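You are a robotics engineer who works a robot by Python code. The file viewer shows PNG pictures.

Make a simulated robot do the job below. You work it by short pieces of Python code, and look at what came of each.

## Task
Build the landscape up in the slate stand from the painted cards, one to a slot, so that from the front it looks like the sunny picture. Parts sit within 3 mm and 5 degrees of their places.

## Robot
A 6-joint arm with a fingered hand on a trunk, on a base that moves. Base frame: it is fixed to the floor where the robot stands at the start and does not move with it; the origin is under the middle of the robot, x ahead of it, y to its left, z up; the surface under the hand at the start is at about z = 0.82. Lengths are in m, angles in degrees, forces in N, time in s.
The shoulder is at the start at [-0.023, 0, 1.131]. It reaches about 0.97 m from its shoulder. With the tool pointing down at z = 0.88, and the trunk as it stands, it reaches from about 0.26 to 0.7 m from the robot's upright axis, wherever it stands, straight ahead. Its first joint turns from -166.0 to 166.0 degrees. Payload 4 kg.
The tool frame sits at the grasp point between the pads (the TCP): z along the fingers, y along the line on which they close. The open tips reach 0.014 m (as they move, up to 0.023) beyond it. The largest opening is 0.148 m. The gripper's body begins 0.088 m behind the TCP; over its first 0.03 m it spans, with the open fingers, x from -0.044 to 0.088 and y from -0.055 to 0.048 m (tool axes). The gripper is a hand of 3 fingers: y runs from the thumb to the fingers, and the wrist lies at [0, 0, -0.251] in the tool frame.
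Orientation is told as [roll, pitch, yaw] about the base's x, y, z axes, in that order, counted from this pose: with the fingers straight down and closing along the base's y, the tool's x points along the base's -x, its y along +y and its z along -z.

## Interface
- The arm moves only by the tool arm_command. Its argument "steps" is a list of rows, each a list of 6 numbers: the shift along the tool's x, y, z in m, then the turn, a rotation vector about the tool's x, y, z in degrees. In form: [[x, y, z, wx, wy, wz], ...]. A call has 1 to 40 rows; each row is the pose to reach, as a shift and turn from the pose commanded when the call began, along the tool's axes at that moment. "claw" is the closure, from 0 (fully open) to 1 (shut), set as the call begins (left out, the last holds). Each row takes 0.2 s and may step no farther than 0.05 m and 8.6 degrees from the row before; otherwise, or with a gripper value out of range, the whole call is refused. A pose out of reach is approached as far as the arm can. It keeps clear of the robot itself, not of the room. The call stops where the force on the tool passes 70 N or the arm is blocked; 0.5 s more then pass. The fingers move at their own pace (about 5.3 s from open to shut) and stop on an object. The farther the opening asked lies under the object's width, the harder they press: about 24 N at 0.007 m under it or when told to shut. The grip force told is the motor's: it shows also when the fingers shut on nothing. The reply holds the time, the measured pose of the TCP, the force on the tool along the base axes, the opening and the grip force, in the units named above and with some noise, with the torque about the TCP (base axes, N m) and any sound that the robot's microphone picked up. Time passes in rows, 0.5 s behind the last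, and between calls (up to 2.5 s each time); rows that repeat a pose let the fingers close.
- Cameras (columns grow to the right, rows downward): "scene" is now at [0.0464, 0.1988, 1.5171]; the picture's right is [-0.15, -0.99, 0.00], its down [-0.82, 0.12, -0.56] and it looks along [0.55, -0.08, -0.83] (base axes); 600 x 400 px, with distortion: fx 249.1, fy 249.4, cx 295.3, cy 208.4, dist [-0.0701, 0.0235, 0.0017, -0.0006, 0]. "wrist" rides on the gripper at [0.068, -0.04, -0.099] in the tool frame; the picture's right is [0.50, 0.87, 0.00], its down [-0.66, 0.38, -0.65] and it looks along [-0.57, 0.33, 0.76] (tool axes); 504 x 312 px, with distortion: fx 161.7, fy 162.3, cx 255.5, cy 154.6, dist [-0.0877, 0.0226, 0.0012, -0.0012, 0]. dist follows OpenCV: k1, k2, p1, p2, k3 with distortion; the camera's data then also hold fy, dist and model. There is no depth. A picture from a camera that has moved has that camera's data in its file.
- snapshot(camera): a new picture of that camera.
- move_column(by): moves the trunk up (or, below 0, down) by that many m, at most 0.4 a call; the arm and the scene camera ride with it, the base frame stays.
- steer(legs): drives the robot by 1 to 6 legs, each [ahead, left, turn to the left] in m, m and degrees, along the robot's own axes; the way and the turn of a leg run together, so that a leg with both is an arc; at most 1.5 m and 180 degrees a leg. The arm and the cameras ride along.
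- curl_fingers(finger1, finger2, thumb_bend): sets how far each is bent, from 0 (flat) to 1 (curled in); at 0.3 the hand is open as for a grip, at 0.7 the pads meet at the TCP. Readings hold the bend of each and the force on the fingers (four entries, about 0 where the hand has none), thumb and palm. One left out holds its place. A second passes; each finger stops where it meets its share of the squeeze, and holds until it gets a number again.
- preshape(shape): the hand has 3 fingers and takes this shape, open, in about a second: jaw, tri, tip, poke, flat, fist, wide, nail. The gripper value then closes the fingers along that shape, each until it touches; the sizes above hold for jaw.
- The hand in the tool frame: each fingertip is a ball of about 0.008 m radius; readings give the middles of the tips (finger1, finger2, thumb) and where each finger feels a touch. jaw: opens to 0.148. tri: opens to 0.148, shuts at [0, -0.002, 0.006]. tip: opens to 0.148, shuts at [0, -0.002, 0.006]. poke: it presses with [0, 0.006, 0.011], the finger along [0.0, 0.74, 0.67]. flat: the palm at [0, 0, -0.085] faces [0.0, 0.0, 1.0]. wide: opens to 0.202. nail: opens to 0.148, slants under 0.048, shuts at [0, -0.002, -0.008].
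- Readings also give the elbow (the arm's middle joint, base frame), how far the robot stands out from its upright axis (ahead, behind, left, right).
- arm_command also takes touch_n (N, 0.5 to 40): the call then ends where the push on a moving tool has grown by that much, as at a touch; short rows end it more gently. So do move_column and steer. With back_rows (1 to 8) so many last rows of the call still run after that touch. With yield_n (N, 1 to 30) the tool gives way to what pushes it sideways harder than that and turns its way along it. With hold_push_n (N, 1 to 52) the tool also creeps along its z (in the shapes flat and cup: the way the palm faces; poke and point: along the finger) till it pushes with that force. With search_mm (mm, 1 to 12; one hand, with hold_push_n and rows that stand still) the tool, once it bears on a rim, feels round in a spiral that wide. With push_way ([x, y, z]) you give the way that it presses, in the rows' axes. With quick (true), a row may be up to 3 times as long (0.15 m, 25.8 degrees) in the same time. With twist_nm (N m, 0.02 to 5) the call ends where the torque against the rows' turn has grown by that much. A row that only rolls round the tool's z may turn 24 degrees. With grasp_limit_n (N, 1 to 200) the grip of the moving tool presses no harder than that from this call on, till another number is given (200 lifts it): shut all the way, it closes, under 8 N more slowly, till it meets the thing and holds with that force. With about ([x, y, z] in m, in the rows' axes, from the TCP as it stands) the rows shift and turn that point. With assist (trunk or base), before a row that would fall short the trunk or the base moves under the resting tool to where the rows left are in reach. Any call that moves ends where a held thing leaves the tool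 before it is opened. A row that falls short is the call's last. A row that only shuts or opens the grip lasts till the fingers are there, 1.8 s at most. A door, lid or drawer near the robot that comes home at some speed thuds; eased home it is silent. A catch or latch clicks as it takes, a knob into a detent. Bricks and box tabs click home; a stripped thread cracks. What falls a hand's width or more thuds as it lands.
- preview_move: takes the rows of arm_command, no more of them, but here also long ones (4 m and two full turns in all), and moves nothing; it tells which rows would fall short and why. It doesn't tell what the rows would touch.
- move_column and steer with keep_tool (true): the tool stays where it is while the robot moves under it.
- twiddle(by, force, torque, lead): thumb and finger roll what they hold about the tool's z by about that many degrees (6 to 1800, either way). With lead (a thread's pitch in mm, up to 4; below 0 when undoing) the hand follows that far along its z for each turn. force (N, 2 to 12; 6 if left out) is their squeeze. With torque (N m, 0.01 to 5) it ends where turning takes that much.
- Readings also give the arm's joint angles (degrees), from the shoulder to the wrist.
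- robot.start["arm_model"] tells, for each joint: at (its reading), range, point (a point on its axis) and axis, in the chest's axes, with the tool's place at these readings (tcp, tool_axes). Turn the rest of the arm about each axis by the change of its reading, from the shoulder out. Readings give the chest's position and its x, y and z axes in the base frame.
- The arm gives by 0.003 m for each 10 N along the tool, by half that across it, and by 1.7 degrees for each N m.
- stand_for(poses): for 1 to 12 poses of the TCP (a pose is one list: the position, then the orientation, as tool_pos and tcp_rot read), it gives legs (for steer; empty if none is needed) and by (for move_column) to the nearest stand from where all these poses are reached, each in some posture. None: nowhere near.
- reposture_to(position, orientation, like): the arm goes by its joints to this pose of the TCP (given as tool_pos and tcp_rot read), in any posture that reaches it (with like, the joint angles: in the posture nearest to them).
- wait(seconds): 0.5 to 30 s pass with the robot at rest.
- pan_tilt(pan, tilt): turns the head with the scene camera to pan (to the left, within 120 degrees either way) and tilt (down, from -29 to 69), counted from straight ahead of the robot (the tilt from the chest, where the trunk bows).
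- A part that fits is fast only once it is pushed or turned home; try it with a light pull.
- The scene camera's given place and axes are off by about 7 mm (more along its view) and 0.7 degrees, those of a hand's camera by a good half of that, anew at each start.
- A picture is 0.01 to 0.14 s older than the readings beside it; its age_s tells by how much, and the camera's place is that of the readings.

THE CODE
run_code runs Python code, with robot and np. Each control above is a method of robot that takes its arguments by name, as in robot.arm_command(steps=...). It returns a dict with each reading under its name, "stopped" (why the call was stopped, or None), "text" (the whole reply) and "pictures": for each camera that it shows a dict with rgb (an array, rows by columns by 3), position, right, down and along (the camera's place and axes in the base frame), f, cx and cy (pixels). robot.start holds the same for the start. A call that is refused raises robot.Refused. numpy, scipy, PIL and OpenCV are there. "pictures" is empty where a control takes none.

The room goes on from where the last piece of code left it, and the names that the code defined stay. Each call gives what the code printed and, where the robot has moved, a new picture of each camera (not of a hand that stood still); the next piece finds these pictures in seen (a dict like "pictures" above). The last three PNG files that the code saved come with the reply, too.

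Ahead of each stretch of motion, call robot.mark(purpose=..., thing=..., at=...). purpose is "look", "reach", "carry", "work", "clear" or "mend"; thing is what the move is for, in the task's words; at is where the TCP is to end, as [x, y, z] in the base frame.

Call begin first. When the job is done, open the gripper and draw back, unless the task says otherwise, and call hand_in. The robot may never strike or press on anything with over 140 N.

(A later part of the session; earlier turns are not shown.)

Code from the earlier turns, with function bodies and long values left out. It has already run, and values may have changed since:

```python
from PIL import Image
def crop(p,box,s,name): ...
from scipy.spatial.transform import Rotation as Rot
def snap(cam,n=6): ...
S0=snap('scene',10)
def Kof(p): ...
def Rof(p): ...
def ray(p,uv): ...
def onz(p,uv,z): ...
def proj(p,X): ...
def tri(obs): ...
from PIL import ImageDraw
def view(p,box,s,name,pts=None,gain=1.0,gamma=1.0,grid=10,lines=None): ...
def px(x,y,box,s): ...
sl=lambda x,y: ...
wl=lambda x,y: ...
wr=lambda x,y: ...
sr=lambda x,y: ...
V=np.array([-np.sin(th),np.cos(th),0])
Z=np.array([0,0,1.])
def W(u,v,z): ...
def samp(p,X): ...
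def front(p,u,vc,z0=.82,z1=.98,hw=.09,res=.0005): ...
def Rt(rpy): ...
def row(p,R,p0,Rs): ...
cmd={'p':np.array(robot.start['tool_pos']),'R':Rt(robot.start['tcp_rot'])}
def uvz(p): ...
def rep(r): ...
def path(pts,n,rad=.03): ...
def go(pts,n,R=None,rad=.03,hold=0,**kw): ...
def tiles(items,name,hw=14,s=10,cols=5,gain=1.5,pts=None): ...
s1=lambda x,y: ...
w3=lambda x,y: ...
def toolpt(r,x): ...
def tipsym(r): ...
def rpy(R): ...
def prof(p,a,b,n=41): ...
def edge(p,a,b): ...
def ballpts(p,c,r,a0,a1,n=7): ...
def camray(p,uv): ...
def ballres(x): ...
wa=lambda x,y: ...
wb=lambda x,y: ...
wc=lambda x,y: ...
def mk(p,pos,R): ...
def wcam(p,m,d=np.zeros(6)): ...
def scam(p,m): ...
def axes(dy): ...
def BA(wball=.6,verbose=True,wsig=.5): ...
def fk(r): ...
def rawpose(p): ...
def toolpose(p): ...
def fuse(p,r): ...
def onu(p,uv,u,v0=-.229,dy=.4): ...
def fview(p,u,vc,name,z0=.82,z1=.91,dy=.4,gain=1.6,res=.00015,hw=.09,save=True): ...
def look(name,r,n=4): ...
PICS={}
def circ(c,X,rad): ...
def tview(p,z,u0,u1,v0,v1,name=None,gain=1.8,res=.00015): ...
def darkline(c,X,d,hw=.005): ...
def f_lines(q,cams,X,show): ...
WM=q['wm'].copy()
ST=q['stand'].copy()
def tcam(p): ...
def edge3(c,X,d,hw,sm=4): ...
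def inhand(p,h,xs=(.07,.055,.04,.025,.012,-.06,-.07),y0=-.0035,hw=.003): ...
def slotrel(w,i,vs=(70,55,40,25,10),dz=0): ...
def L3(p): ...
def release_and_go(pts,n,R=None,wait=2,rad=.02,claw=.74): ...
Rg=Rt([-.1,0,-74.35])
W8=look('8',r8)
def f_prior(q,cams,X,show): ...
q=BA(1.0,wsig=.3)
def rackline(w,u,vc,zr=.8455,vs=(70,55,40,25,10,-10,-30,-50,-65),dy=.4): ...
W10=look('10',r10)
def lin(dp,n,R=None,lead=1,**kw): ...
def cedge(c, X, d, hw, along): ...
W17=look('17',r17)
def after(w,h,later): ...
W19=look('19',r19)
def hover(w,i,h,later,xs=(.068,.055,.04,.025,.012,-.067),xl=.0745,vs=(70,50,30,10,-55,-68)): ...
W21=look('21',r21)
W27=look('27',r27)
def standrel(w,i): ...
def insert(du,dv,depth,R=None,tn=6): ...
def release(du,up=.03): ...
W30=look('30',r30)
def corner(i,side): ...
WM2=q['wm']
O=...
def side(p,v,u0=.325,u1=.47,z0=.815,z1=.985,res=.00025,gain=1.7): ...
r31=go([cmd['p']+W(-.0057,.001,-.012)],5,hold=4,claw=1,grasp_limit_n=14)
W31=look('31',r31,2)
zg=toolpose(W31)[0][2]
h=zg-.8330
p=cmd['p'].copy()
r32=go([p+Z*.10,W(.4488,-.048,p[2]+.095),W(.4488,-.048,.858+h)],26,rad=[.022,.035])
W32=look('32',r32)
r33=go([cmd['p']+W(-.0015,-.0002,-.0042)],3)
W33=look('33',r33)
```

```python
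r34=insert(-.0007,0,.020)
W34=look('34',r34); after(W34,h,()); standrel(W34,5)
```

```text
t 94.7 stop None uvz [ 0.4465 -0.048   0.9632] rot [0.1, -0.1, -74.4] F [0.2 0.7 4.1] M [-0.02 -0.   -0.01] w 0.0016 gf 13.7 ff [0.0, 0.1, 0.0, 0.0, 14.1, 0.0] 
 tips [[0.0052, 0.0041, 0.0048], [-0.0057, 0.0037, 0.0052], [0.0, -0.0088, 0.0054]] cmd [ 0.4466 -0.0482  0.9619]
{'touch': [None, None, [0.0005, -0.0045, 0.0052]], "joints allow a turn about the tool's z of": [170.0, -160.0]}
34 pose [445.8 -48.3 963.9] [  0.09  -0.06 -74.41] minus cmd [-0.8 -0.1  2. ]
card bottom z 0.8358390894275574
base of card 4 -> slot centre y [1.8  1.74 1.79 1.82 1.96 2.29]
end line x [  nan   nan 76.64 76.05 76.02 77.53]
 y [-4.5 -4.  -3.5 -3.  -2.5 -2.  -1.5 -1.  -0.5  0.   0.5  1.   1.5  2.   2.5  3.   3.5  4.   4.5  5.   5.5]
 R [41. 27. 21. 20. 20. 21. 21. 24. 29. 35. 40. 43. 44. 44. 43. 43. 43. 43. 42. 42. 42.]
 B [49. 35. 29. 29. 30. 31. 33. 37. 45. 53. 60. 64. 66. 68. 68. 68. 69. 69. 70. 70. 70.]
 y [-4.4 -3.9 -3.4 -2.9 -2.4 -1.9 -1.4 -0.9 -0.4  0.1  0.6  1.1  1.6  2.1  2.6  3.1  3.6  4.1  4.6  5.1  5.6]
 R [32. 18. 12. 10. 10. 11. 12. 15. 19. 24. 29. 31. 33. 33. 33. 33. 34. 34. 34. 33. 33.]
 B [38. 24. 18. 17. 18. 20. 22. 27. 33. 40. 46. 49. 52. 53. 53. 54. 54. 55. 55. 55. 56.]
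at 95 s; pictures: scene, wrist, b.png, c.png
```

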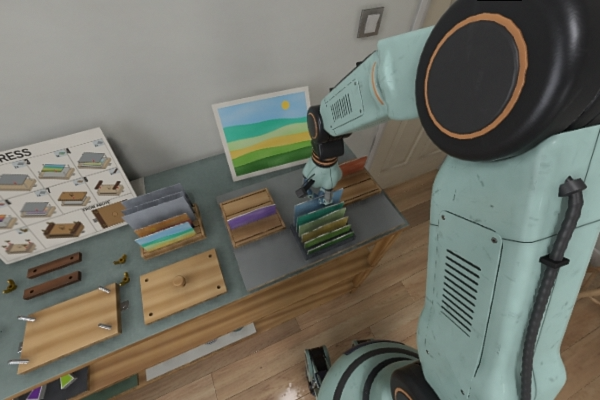

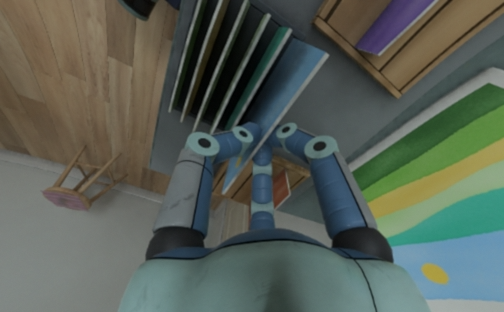

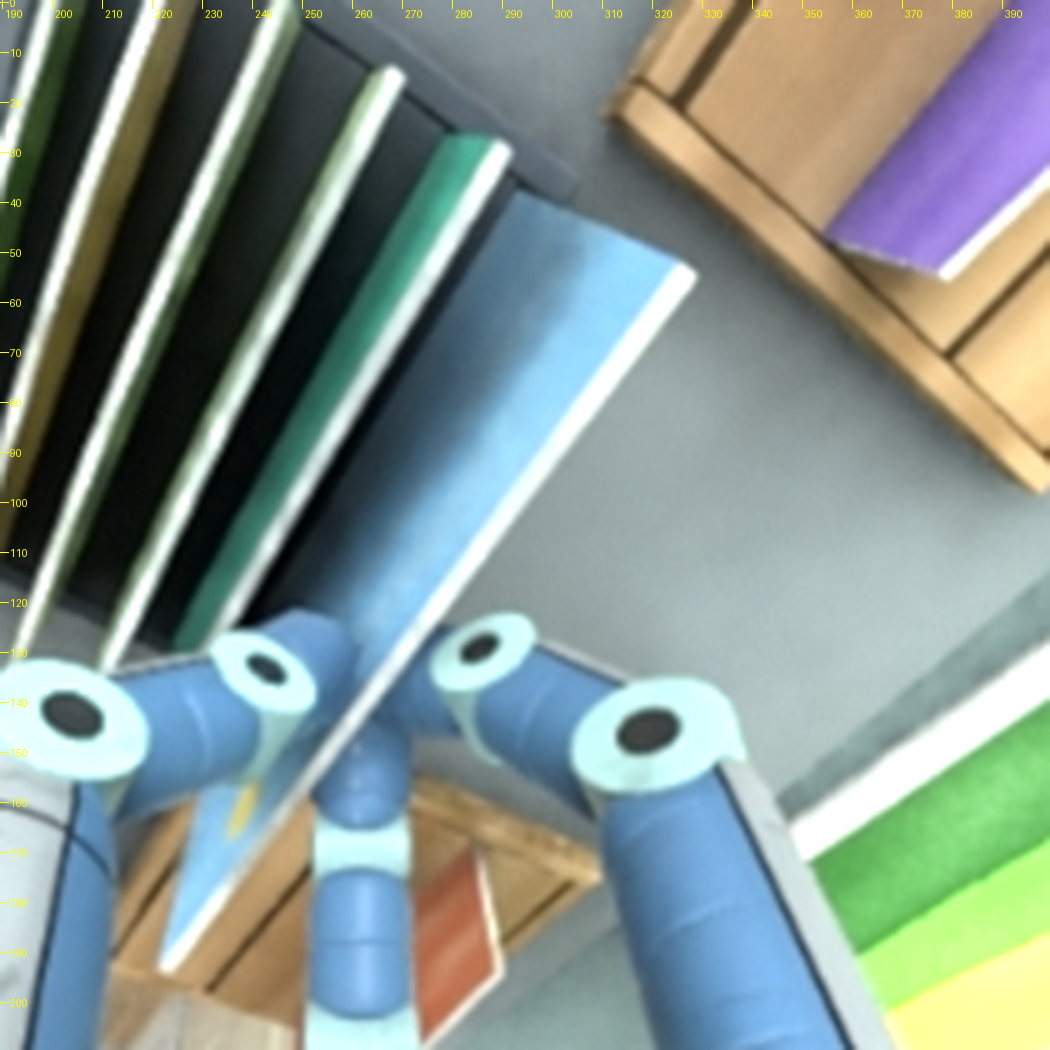

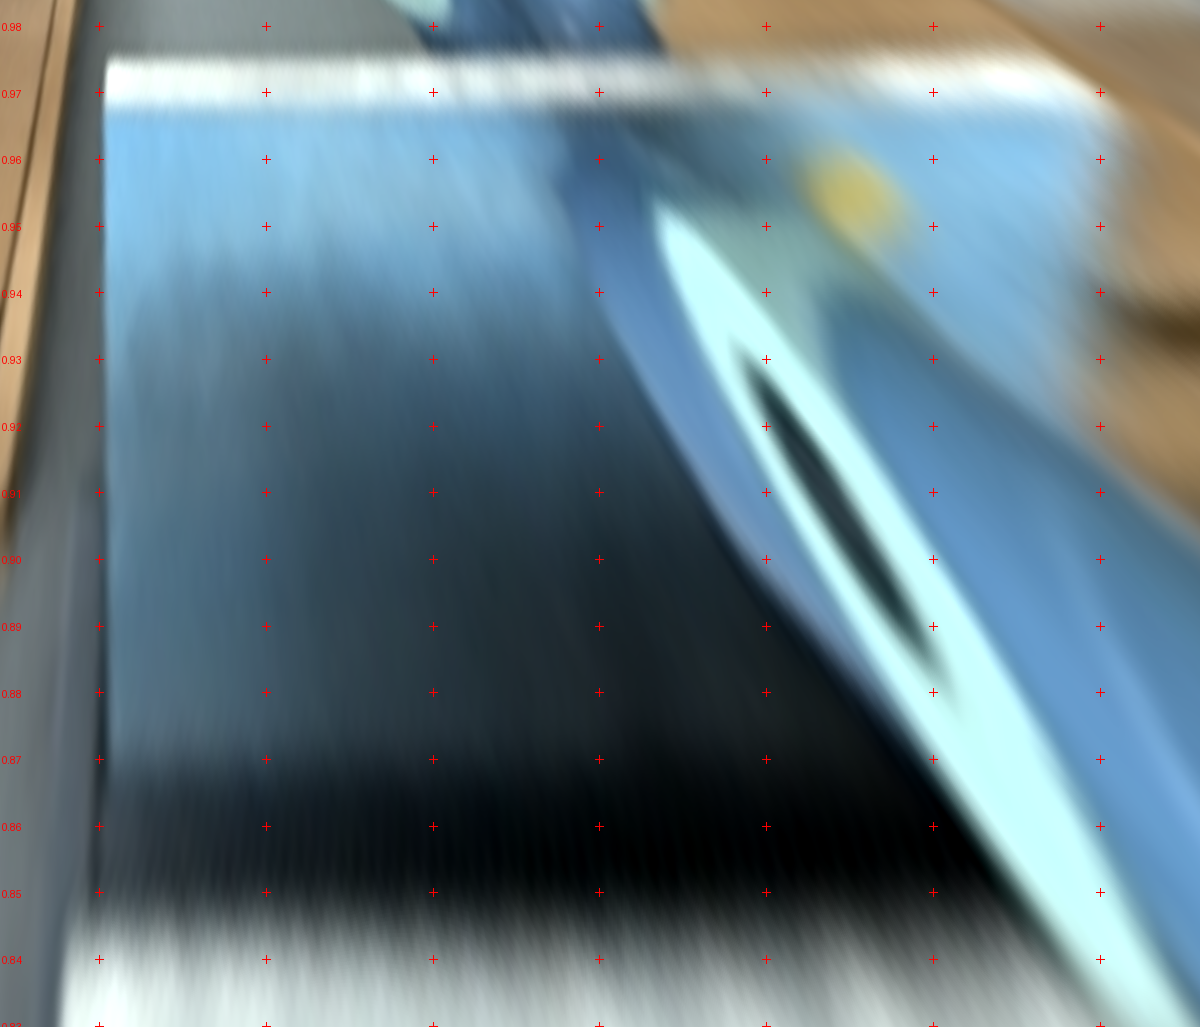

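```python
Rup=Rot.from_rotvec(V*1.6,degrees=True).as_matrix()@Rg
r35=go([cmd['p']+W(.0034,0,.0016)],3,R=Rup)
W35=look('35',r35); standrel(W35,5)
c=wcam(W35,WM); print('grip point',uvz(c['t']+c['R']@np.array([0,-.0022,.006]))*1e3)
view(W35,(190,0,400,210),5,'b.png',gain=2)
_=tview(c,ST[2]*1e-3,.40,.52,-.145,.045,'a.png',gain=2.2)
```

```text
t 95.5 stop None uvz [ 0.4494 -0.0477  0.9649] rot [-1.3, 0.1, -74.3] F [0.6 1.8 2.9] M [0.05 0.03 0.01] w 0.0016 gf 14.5 ff [0.0, 0.1, 0.1, 0.0, 13.9, 0.0] 
 tips [[0.0052, 0.0041, 0.0048], [-0.0057, 0.0037, 0.0052], [0.0, -0.0088, 0.0054]] cmd [ 0.45   -0.0482  0.9635]
{'touch': [None, None, [0.0001, -0.004, 0.0055]], "joints allow a turn about the tool's z of": [170.0, -160.0]}
35 pose [448.6 -48.5 964.8] [ -1.35   0.1  -74.32] minus cmd [-1.4 -0.3  1.3]
base of card 4 -> slot centre y [2.19 2.06 2.14 1.77 1.72 1.53]
end line x [  nan   nan 76.9  75.72 75.91 75.92]
 y [-4.2 -3.7 -3.2 -2.7 -2.2 -1.7 -1.2 -0.7 -0.2  0.3  0.8  1.3  1.8  2.3  2.8  3.3  3.8  4.3  4.8  5.3  5.8]
 R [25. 25. 24. 24. 23. 22. 21. 23. 28. 34. 40. 43. 45. 45. 45. 45. 44. 44. 44. 43. 43.]
 B [34. 34. 34. 33. 32. 32. 33. 37. 43. 51. 59. 65. 68. 69. 70. 70. 71. 71. 71. 72. 72.]
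 y [-4.2 -3.7 -3.2 -2.7 -2.2 -1.7 -1.2 -0.7 -0.2  0.3  0.8  1.3  1.8  2.3  2.8  3.3  3.8  4.3  4.8  5.3  5.8]
 R [14. 13. 13. 13. 12. 11. 12. 14. 19. 25. 30. 34. 35. 36. 36. 36. 36. 36. 36. 36. 36.]
 B [21. 21. 21. 20. 20. 20. 22. 26. 32. 40. 47. 52. 55. 56. 56. 57. 57. 58. 58. 59. 59.]
grip point [446.2135 -48.496  958.8098]
at 95 s; pictures: scene, wrist, b.png, a.png
```

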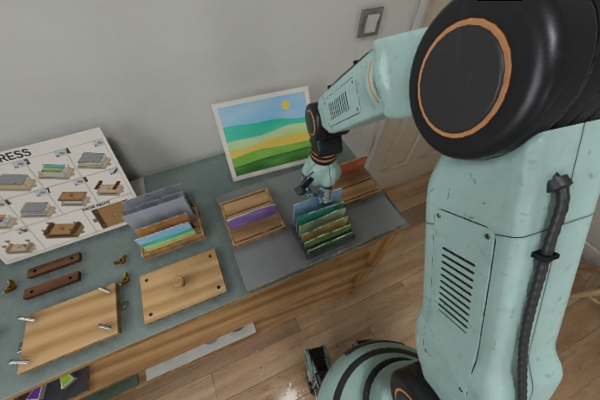

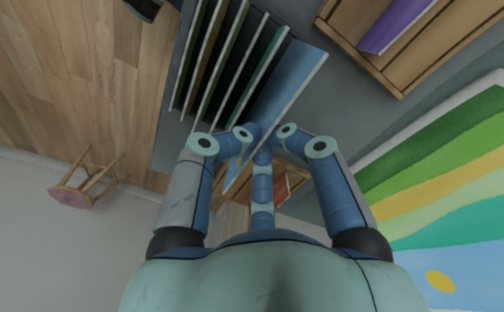

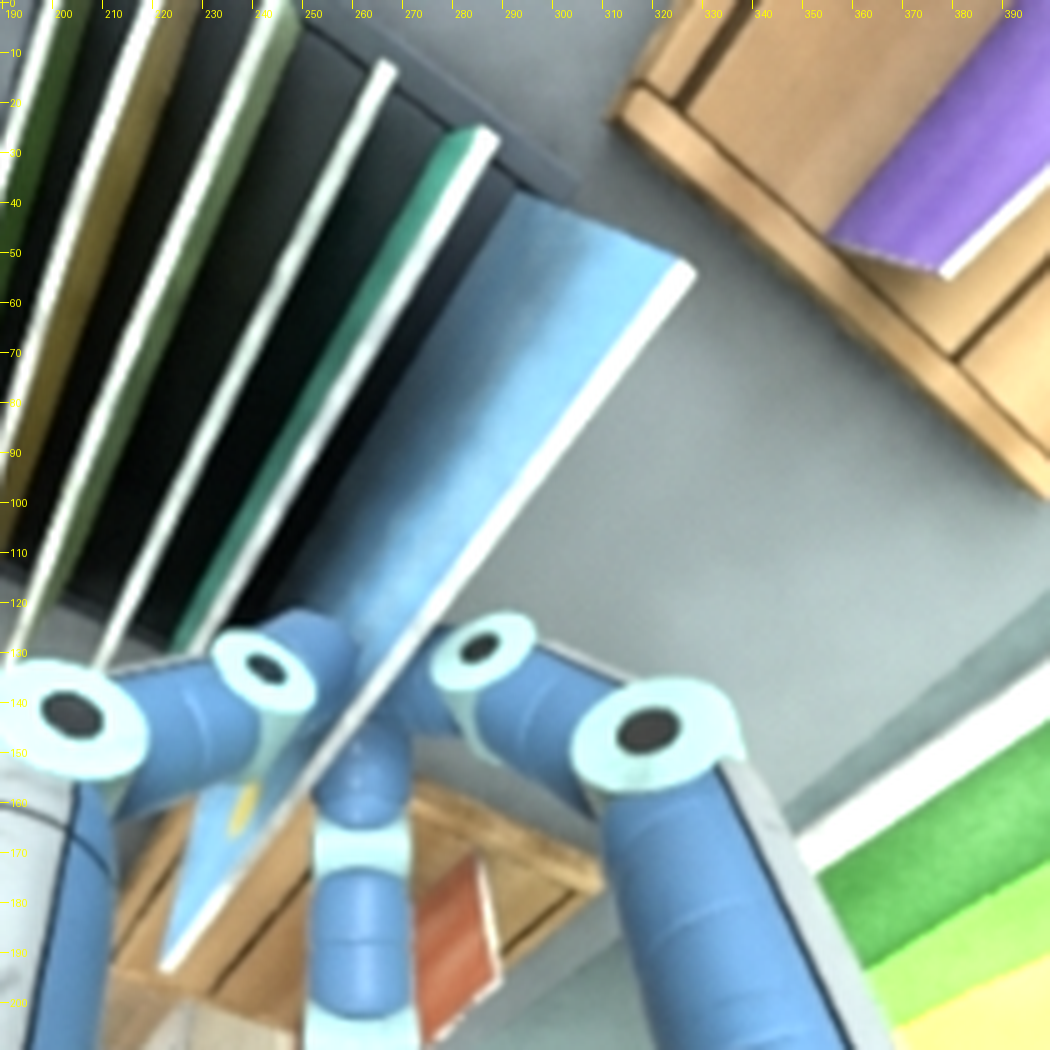

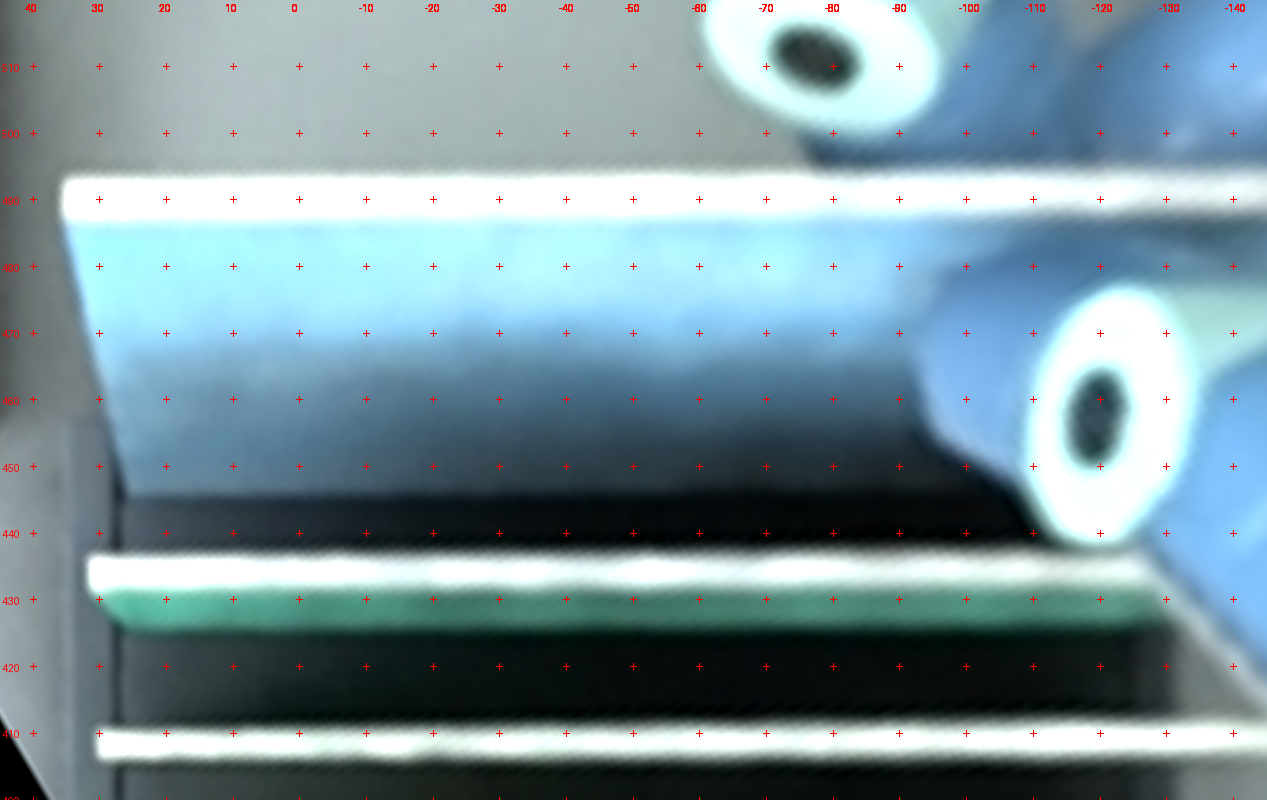

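```python
robot.mark(purpose='clear',thing='sky card',at=L3(cmd['p']+W(.001,0,.045)))
p0,R0_=cmd['p'].copy(),cmd['R']; rv=Rot.from_matrix(R0_.T@Rg).as_rotvec(degrees=True)
r36=robot.arm_command(steps=[[float(x) for x in list(R0_.T@W(du,0,z))+list(rv*k)] for du,z,k in ((.0005,.001,0),(.001,.002,0),(.001,.010,0),(.001,.025,.3),(.001,.039,.7),(.001,.045,1))],claw=.7)
cmd['p']=p0+W(.001,0,.045);cmd['R']=Rg;rep(r36)
W36=look('36',r36); c=wcam(W36,WM)
view(W36,(160,0,370,210),5,'b.png',gain=2)
_=tview(c,ST[2]*1e-3,.33,.50,-.145,.045,'a.png',gain=2.2)
ZT=[.8689,.8839,.8985,.9134,.9385,.970]
def leans(w,v=.060):
    c=wcam(w,WM); a,b=axes(ST[3]); s_=np.linspace(-.009,.009,181)
    for i in range(6):
        X=(W(ST[0]-.9,ST[1]+.5,0)+a*20*i)*1e-3+b*v+Z*ZT[i]
        g=samp(c,X+s_[None,:,None]*a+np.linspace(-1,1,9)[:,None,None]*b*.006).mean(0).min(1); ww=np.clip(g-(g.max()*.75+g.min()*.25),0,None)
        m=(ww*s_).sum()/ww.sum(); print(i,'top offset mm',round(m*1e3,1),'lean deg',round(np.degrees(m/(ZT[i]-.844)),1))
leans(W36,.045)
view(PICS['S36'],(270,165,380,270),9,'c.png',gain=1.6)
```

```text
t 96.9 stop None uvz [ 0.4504 -0.0471  1.0105] rot [0.1, -0.1, -74.3] F [-0.3 -0.2  0.3] M [ 0.03 -0.02  0.02] w 0.0461 gf 0.0 ff [0.0, 0.0, 0.1, 0.0, 0.0, 0.0] 
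 tips [[0.0262, 0.0142, 0.0051], [-0.0267, 0.0154, 0.0046], [0.0004, -0.0301, 0.0063]] cmd [ 0.451  -0.0482  1.0085]
{"joints allow a turn about the tool's z of": [170.0, -160.0]}
36 pose [ 450.7  -48.4 1010. ] [  0.03  -0.14 -74.3 ] minus cmd [-0.3 -0.2  1.5]
0 top offset mm -0.1 lean deg -0.2
1 top offset mm -0.4 lean deg -0.6
2 top offset mm 0.4 lean deg 0.4
3 top offset mm 0.7 lean deg 0.6
4 top offset mm -3.8 lean deg -2.3
5 top offset mm 4.7 lean deg 2.2
at 97 s; pictures: scene, wrist, b.png, a.png, c.png
```

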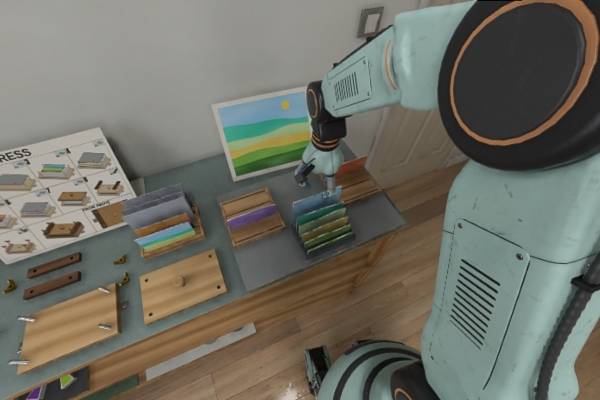

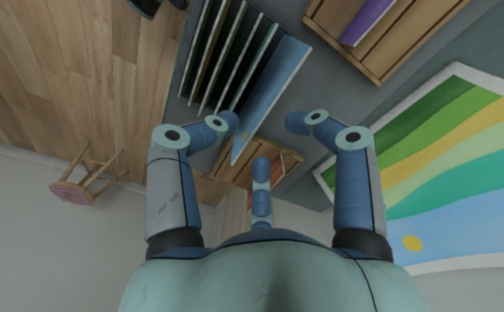

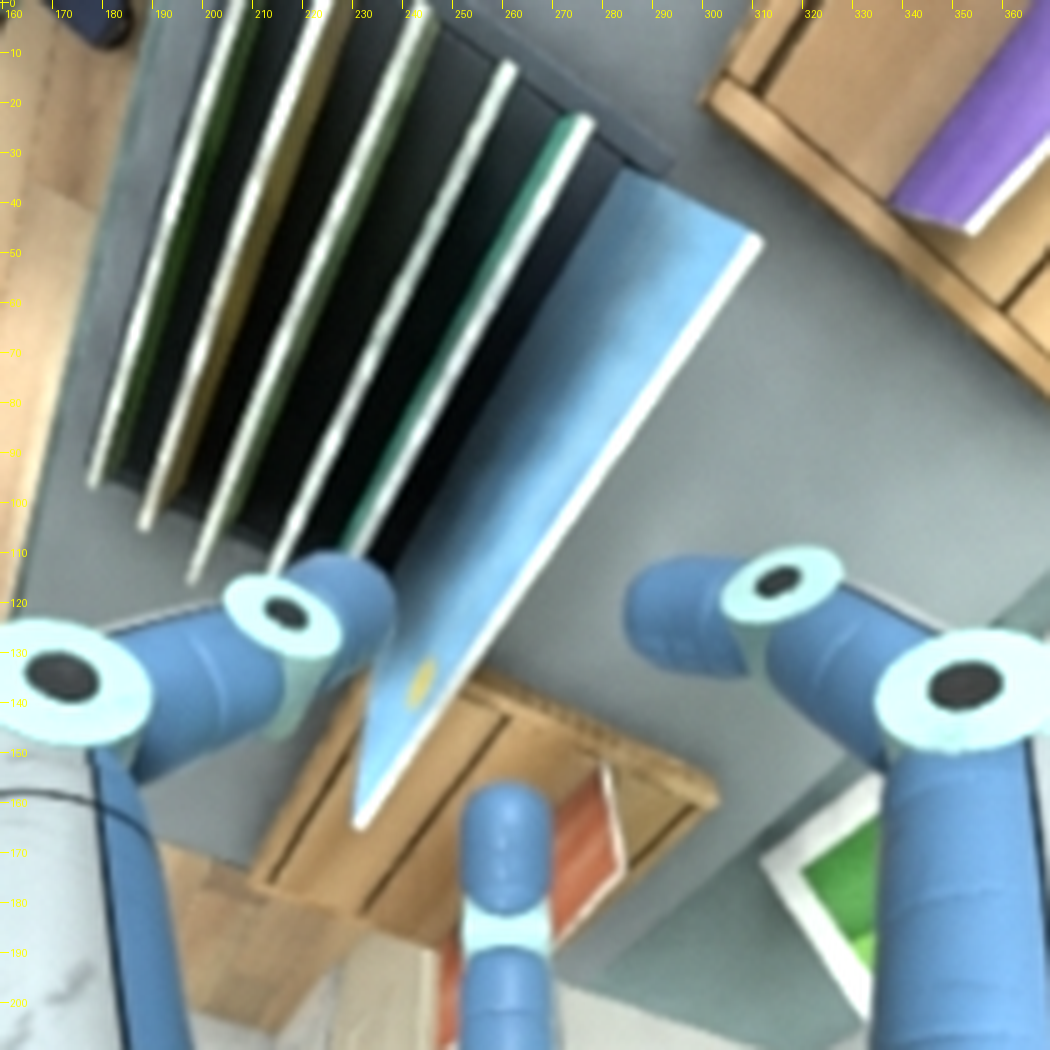

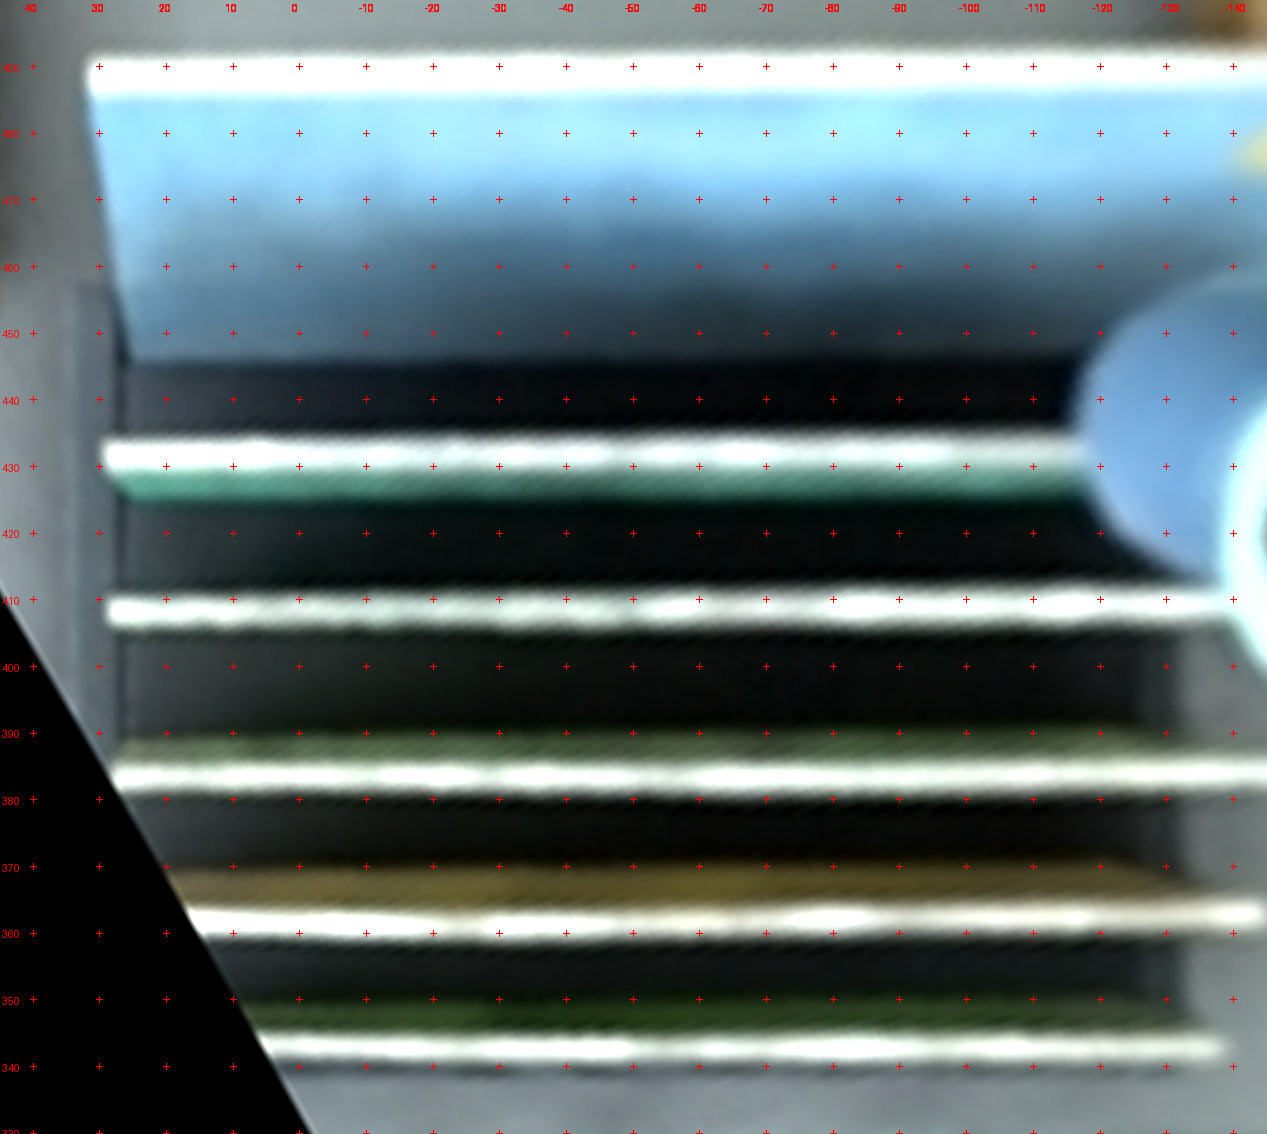

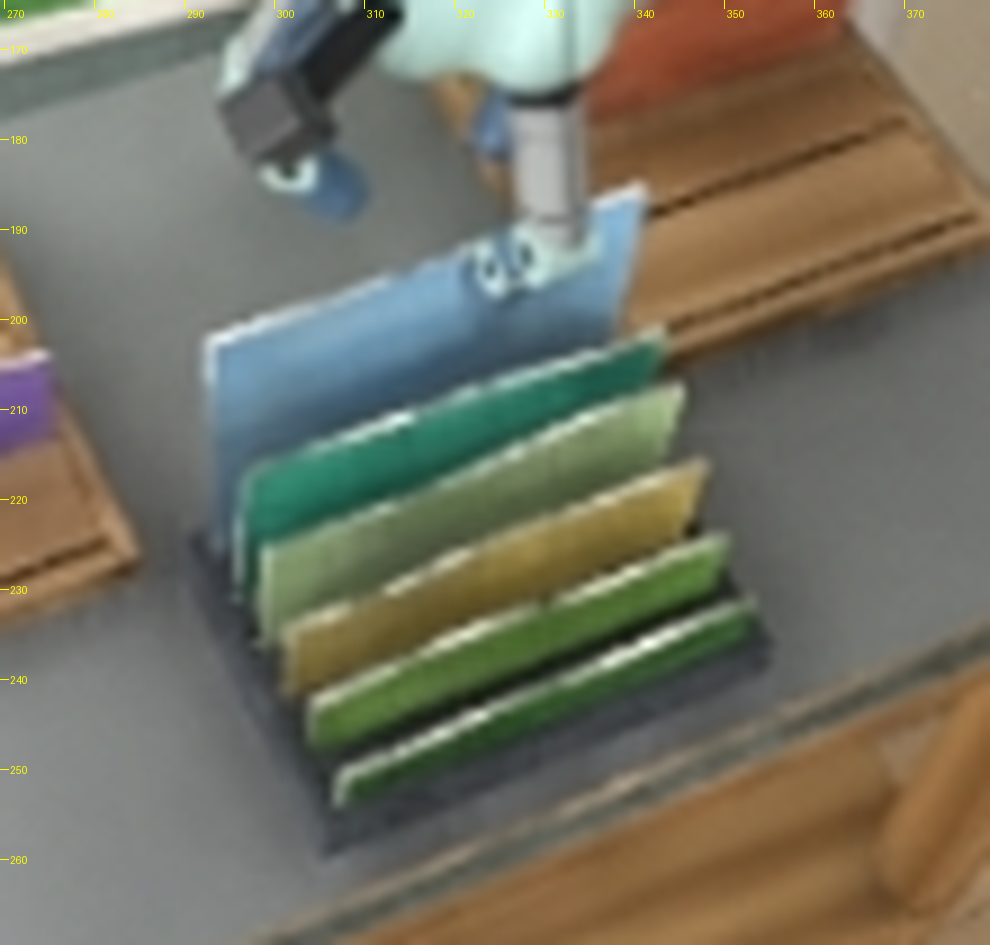

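```python
W37=look('37',r36); leans(W37,.045); c=wcam(W37,WM)
cs=scam(PICS['S37'],q['sm'])
ZL=[868.9,883.9,898.9,913.4,939,970];ZR=[873,885,902,919,928,970]
it=[(f'L{i}',W37,proj(c,corner(i,1))[0]) for i in (3,4,5)]+[(f'R{i}',W37,proj(c,corner(i,-1))[0]) for i in (0,1,2,5)]+[('S L5',PICS['S37'],proj(cs,corner(5,1))[0]),('S R5',PICS['S37'],proj(cs,corner(5,-1))[0]),('old L5',W36,proj(c,corner(5,1))[0])]
tiles(it,'a.png',cols=5,hw=10,s=14,gain=1.3)
_=tview(c,ST[2]*1e-3,.38,.47,-.01,.045,'b.png',gain=2.6,res=.0001)
```

```text
37 pose [ 450.7  -48.4 1010. ] [  0.03  -0.14 -74.3 ] minus cmd [-0.3 -0.2  1.5]
0 top offset mm -0.1 lean deg -0.2
1 top offset mm -0.4 lean deg -0.6
2 top offset mm 0.4 lean deg 0.4
3 top offset mm 0.7 lean deg 0.6
4 top offset mm -3.8 lean deg -2.3
5 top offset mm 4.7 lean deg 2.1
at 97 s; pictures: a.png, b.png
```

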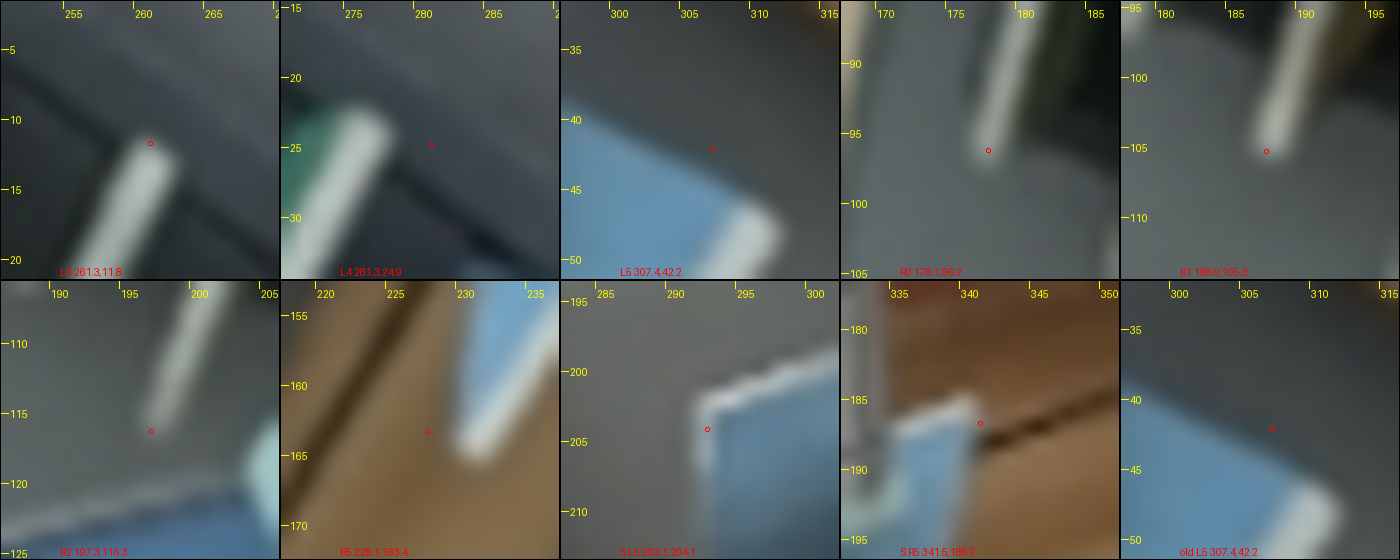

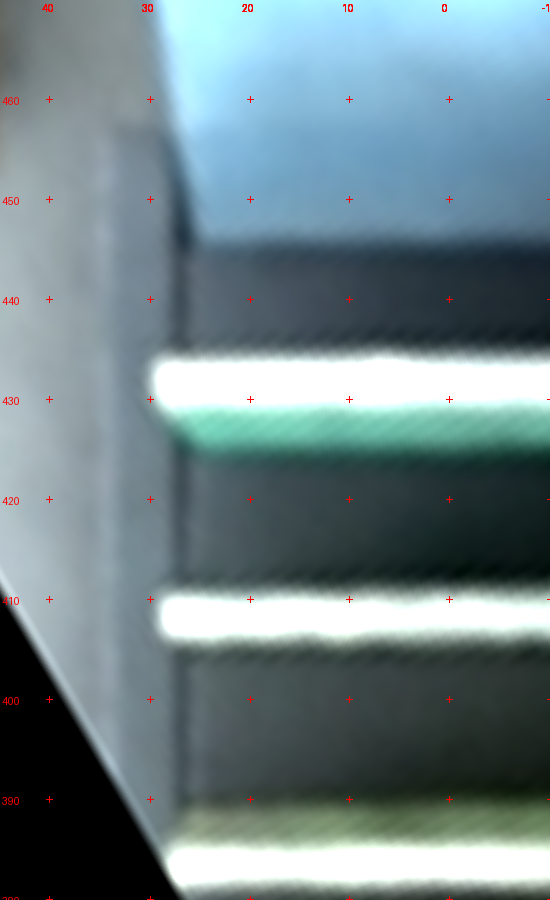

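```python
tg=W(.385,-.04,1.125)
robot.mark(purpose='clear',thing='slate stand',at=L3(tg))
r38=go([tg],11,claw=.3)
W38=look('38',r38); leans(W38,.045)
view(W38,(160,0,400,190),5,'a.png',gain=1.7)
view(PICS['S38'],(195,75,410,275),5,'b.png',gain=1.3)
d=np.abs(PICS['S38']['avg']/PICS['S38']['avg'][260:330,140:220].mean()-S0['avg']/S0['avg'][260:330,140:220].mean()).mean(2)
Image.fromarray(np.clip(d*500,0,255).astype(np.uint8)).resize((1200,800)).save('c.png')
```

```text
t 99.4 stop None uvz [ 0.3841 -0.0399  1.1248] rot [0.1, -0.1, -74.3] F [ 0.1 -0.9  0.5] M [-0.01  0.01 -0.03] w 0.1011 gf 0.1 ff [0.0, 0.0, 0.0, 0.0, 0.0, 0.0] 
 tips [[0.0512, 0.03, 0.0063], [-0.0524, 0.0298, 0.0066], [0.0003, -0.0599, 0.006]] cmd [ 0.385 -0.04   1.125]
{"joints allow a turn about the tool's z of": [170.0, -160.0]}
38 pose [ 384.   -40.1 1125.2] [  0.03  -0.15 -74.33] minus cmd [-1.  -0.1  0.2]
0 top offset mm -0.3 lean deg -0.6
1 top offset mm -0.1 lean deg -0.1
2 top offset mm -0.3 lean deg -0.3
3 top offset mm -0.3 lean deg -0.2
4 top offset mm -4.7 lean deg -2.8
5 top offset mm 4.1 lean deg 1.9
at 99 s; pictures: scene, wrist, a.png, b.png, c.png
```

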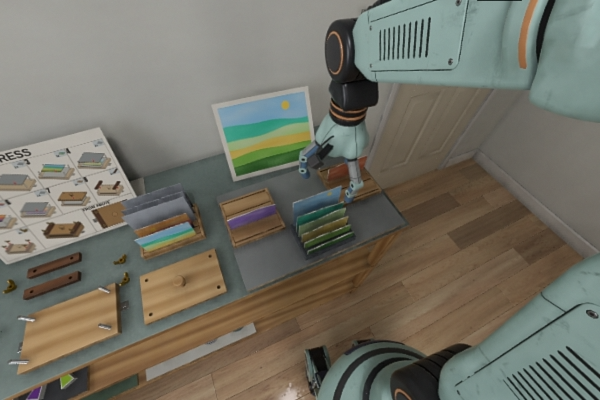

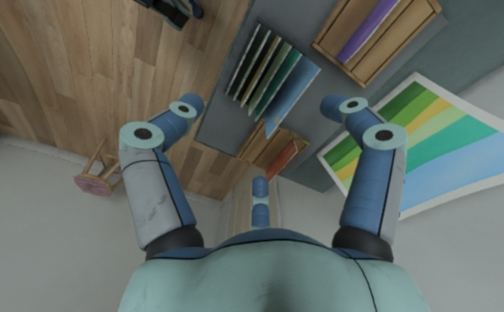

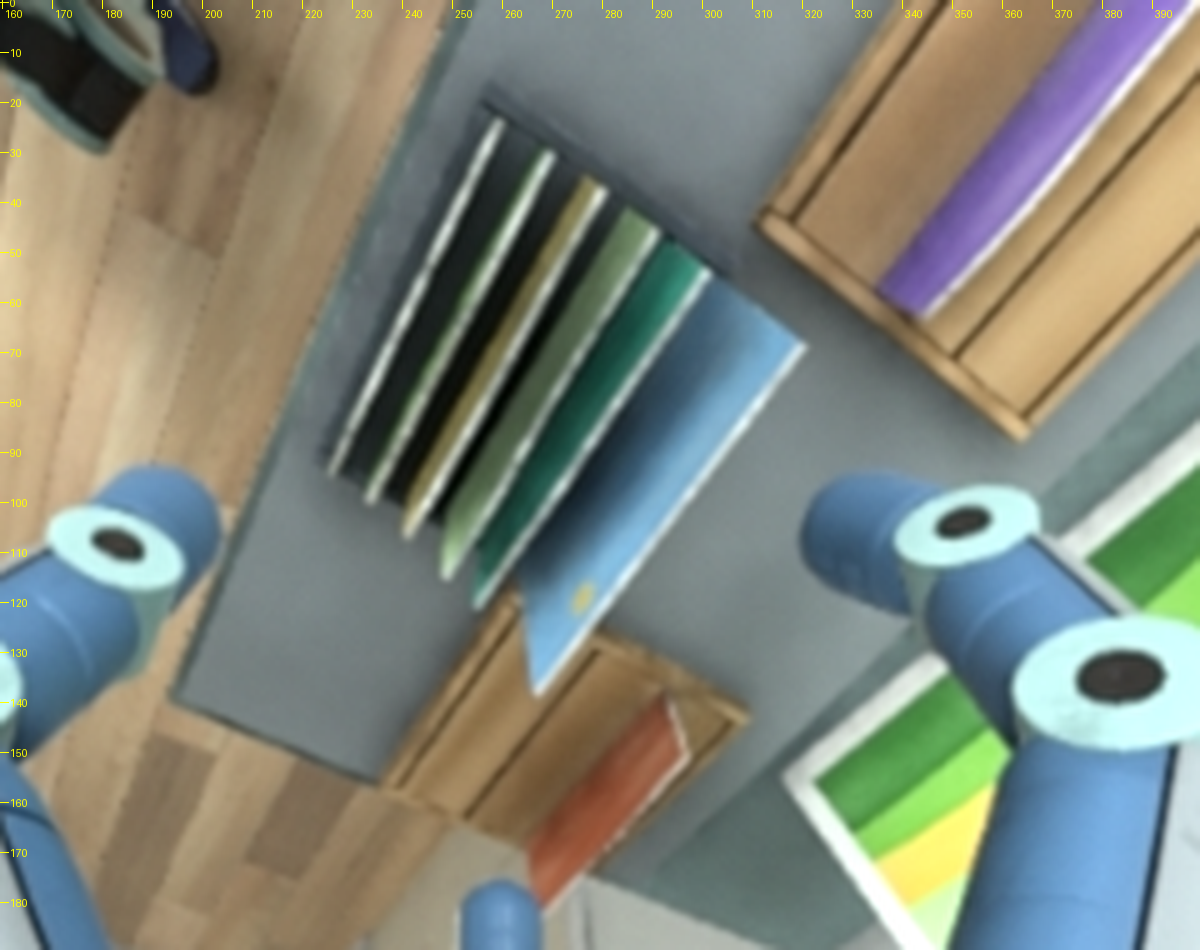

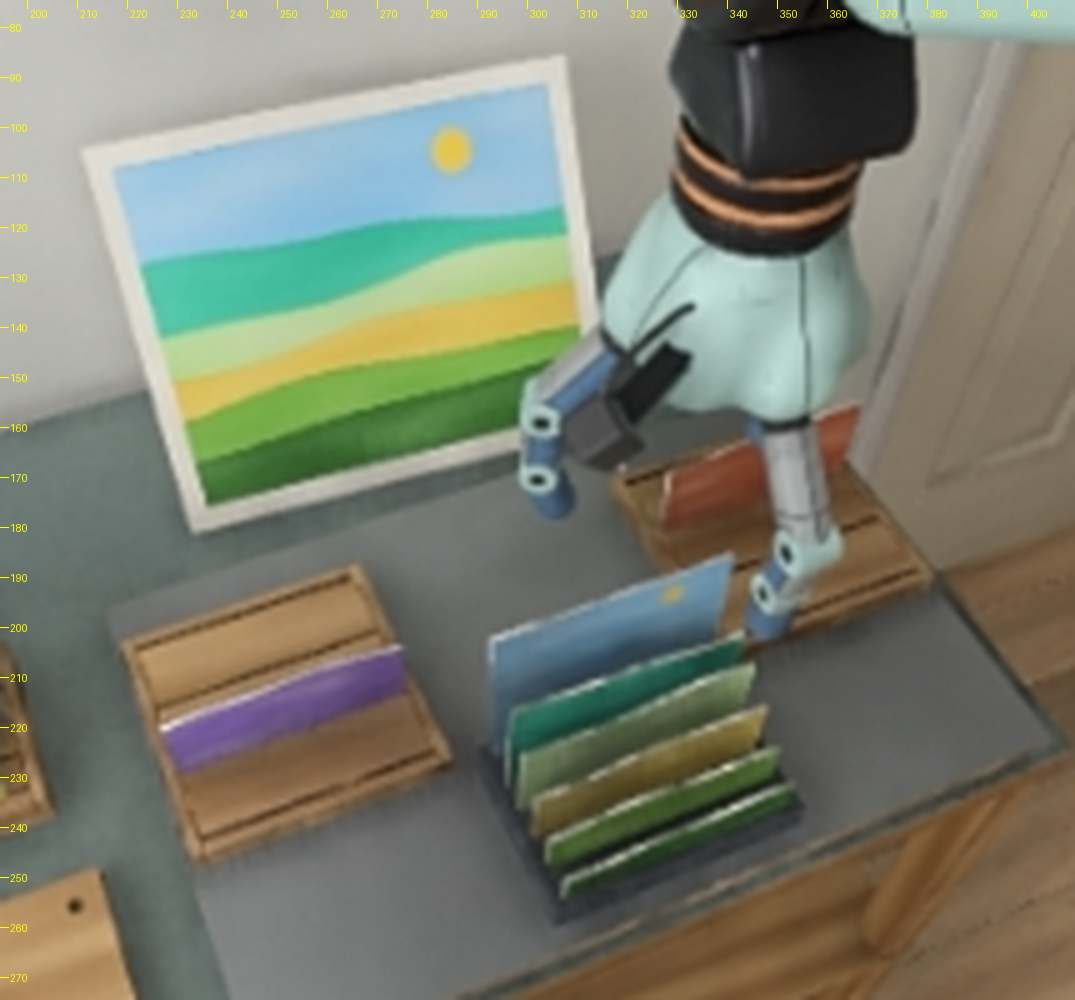

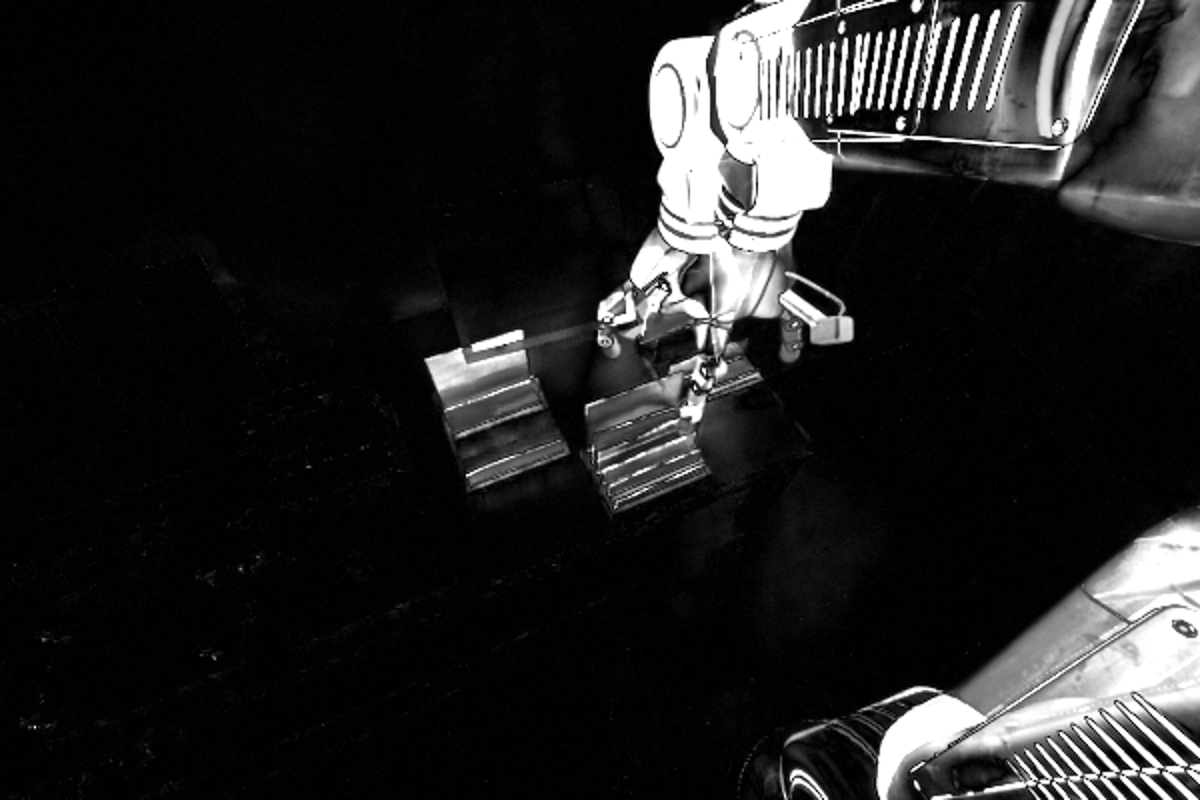

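Request:
hand_in()

```text
Handed in.
```

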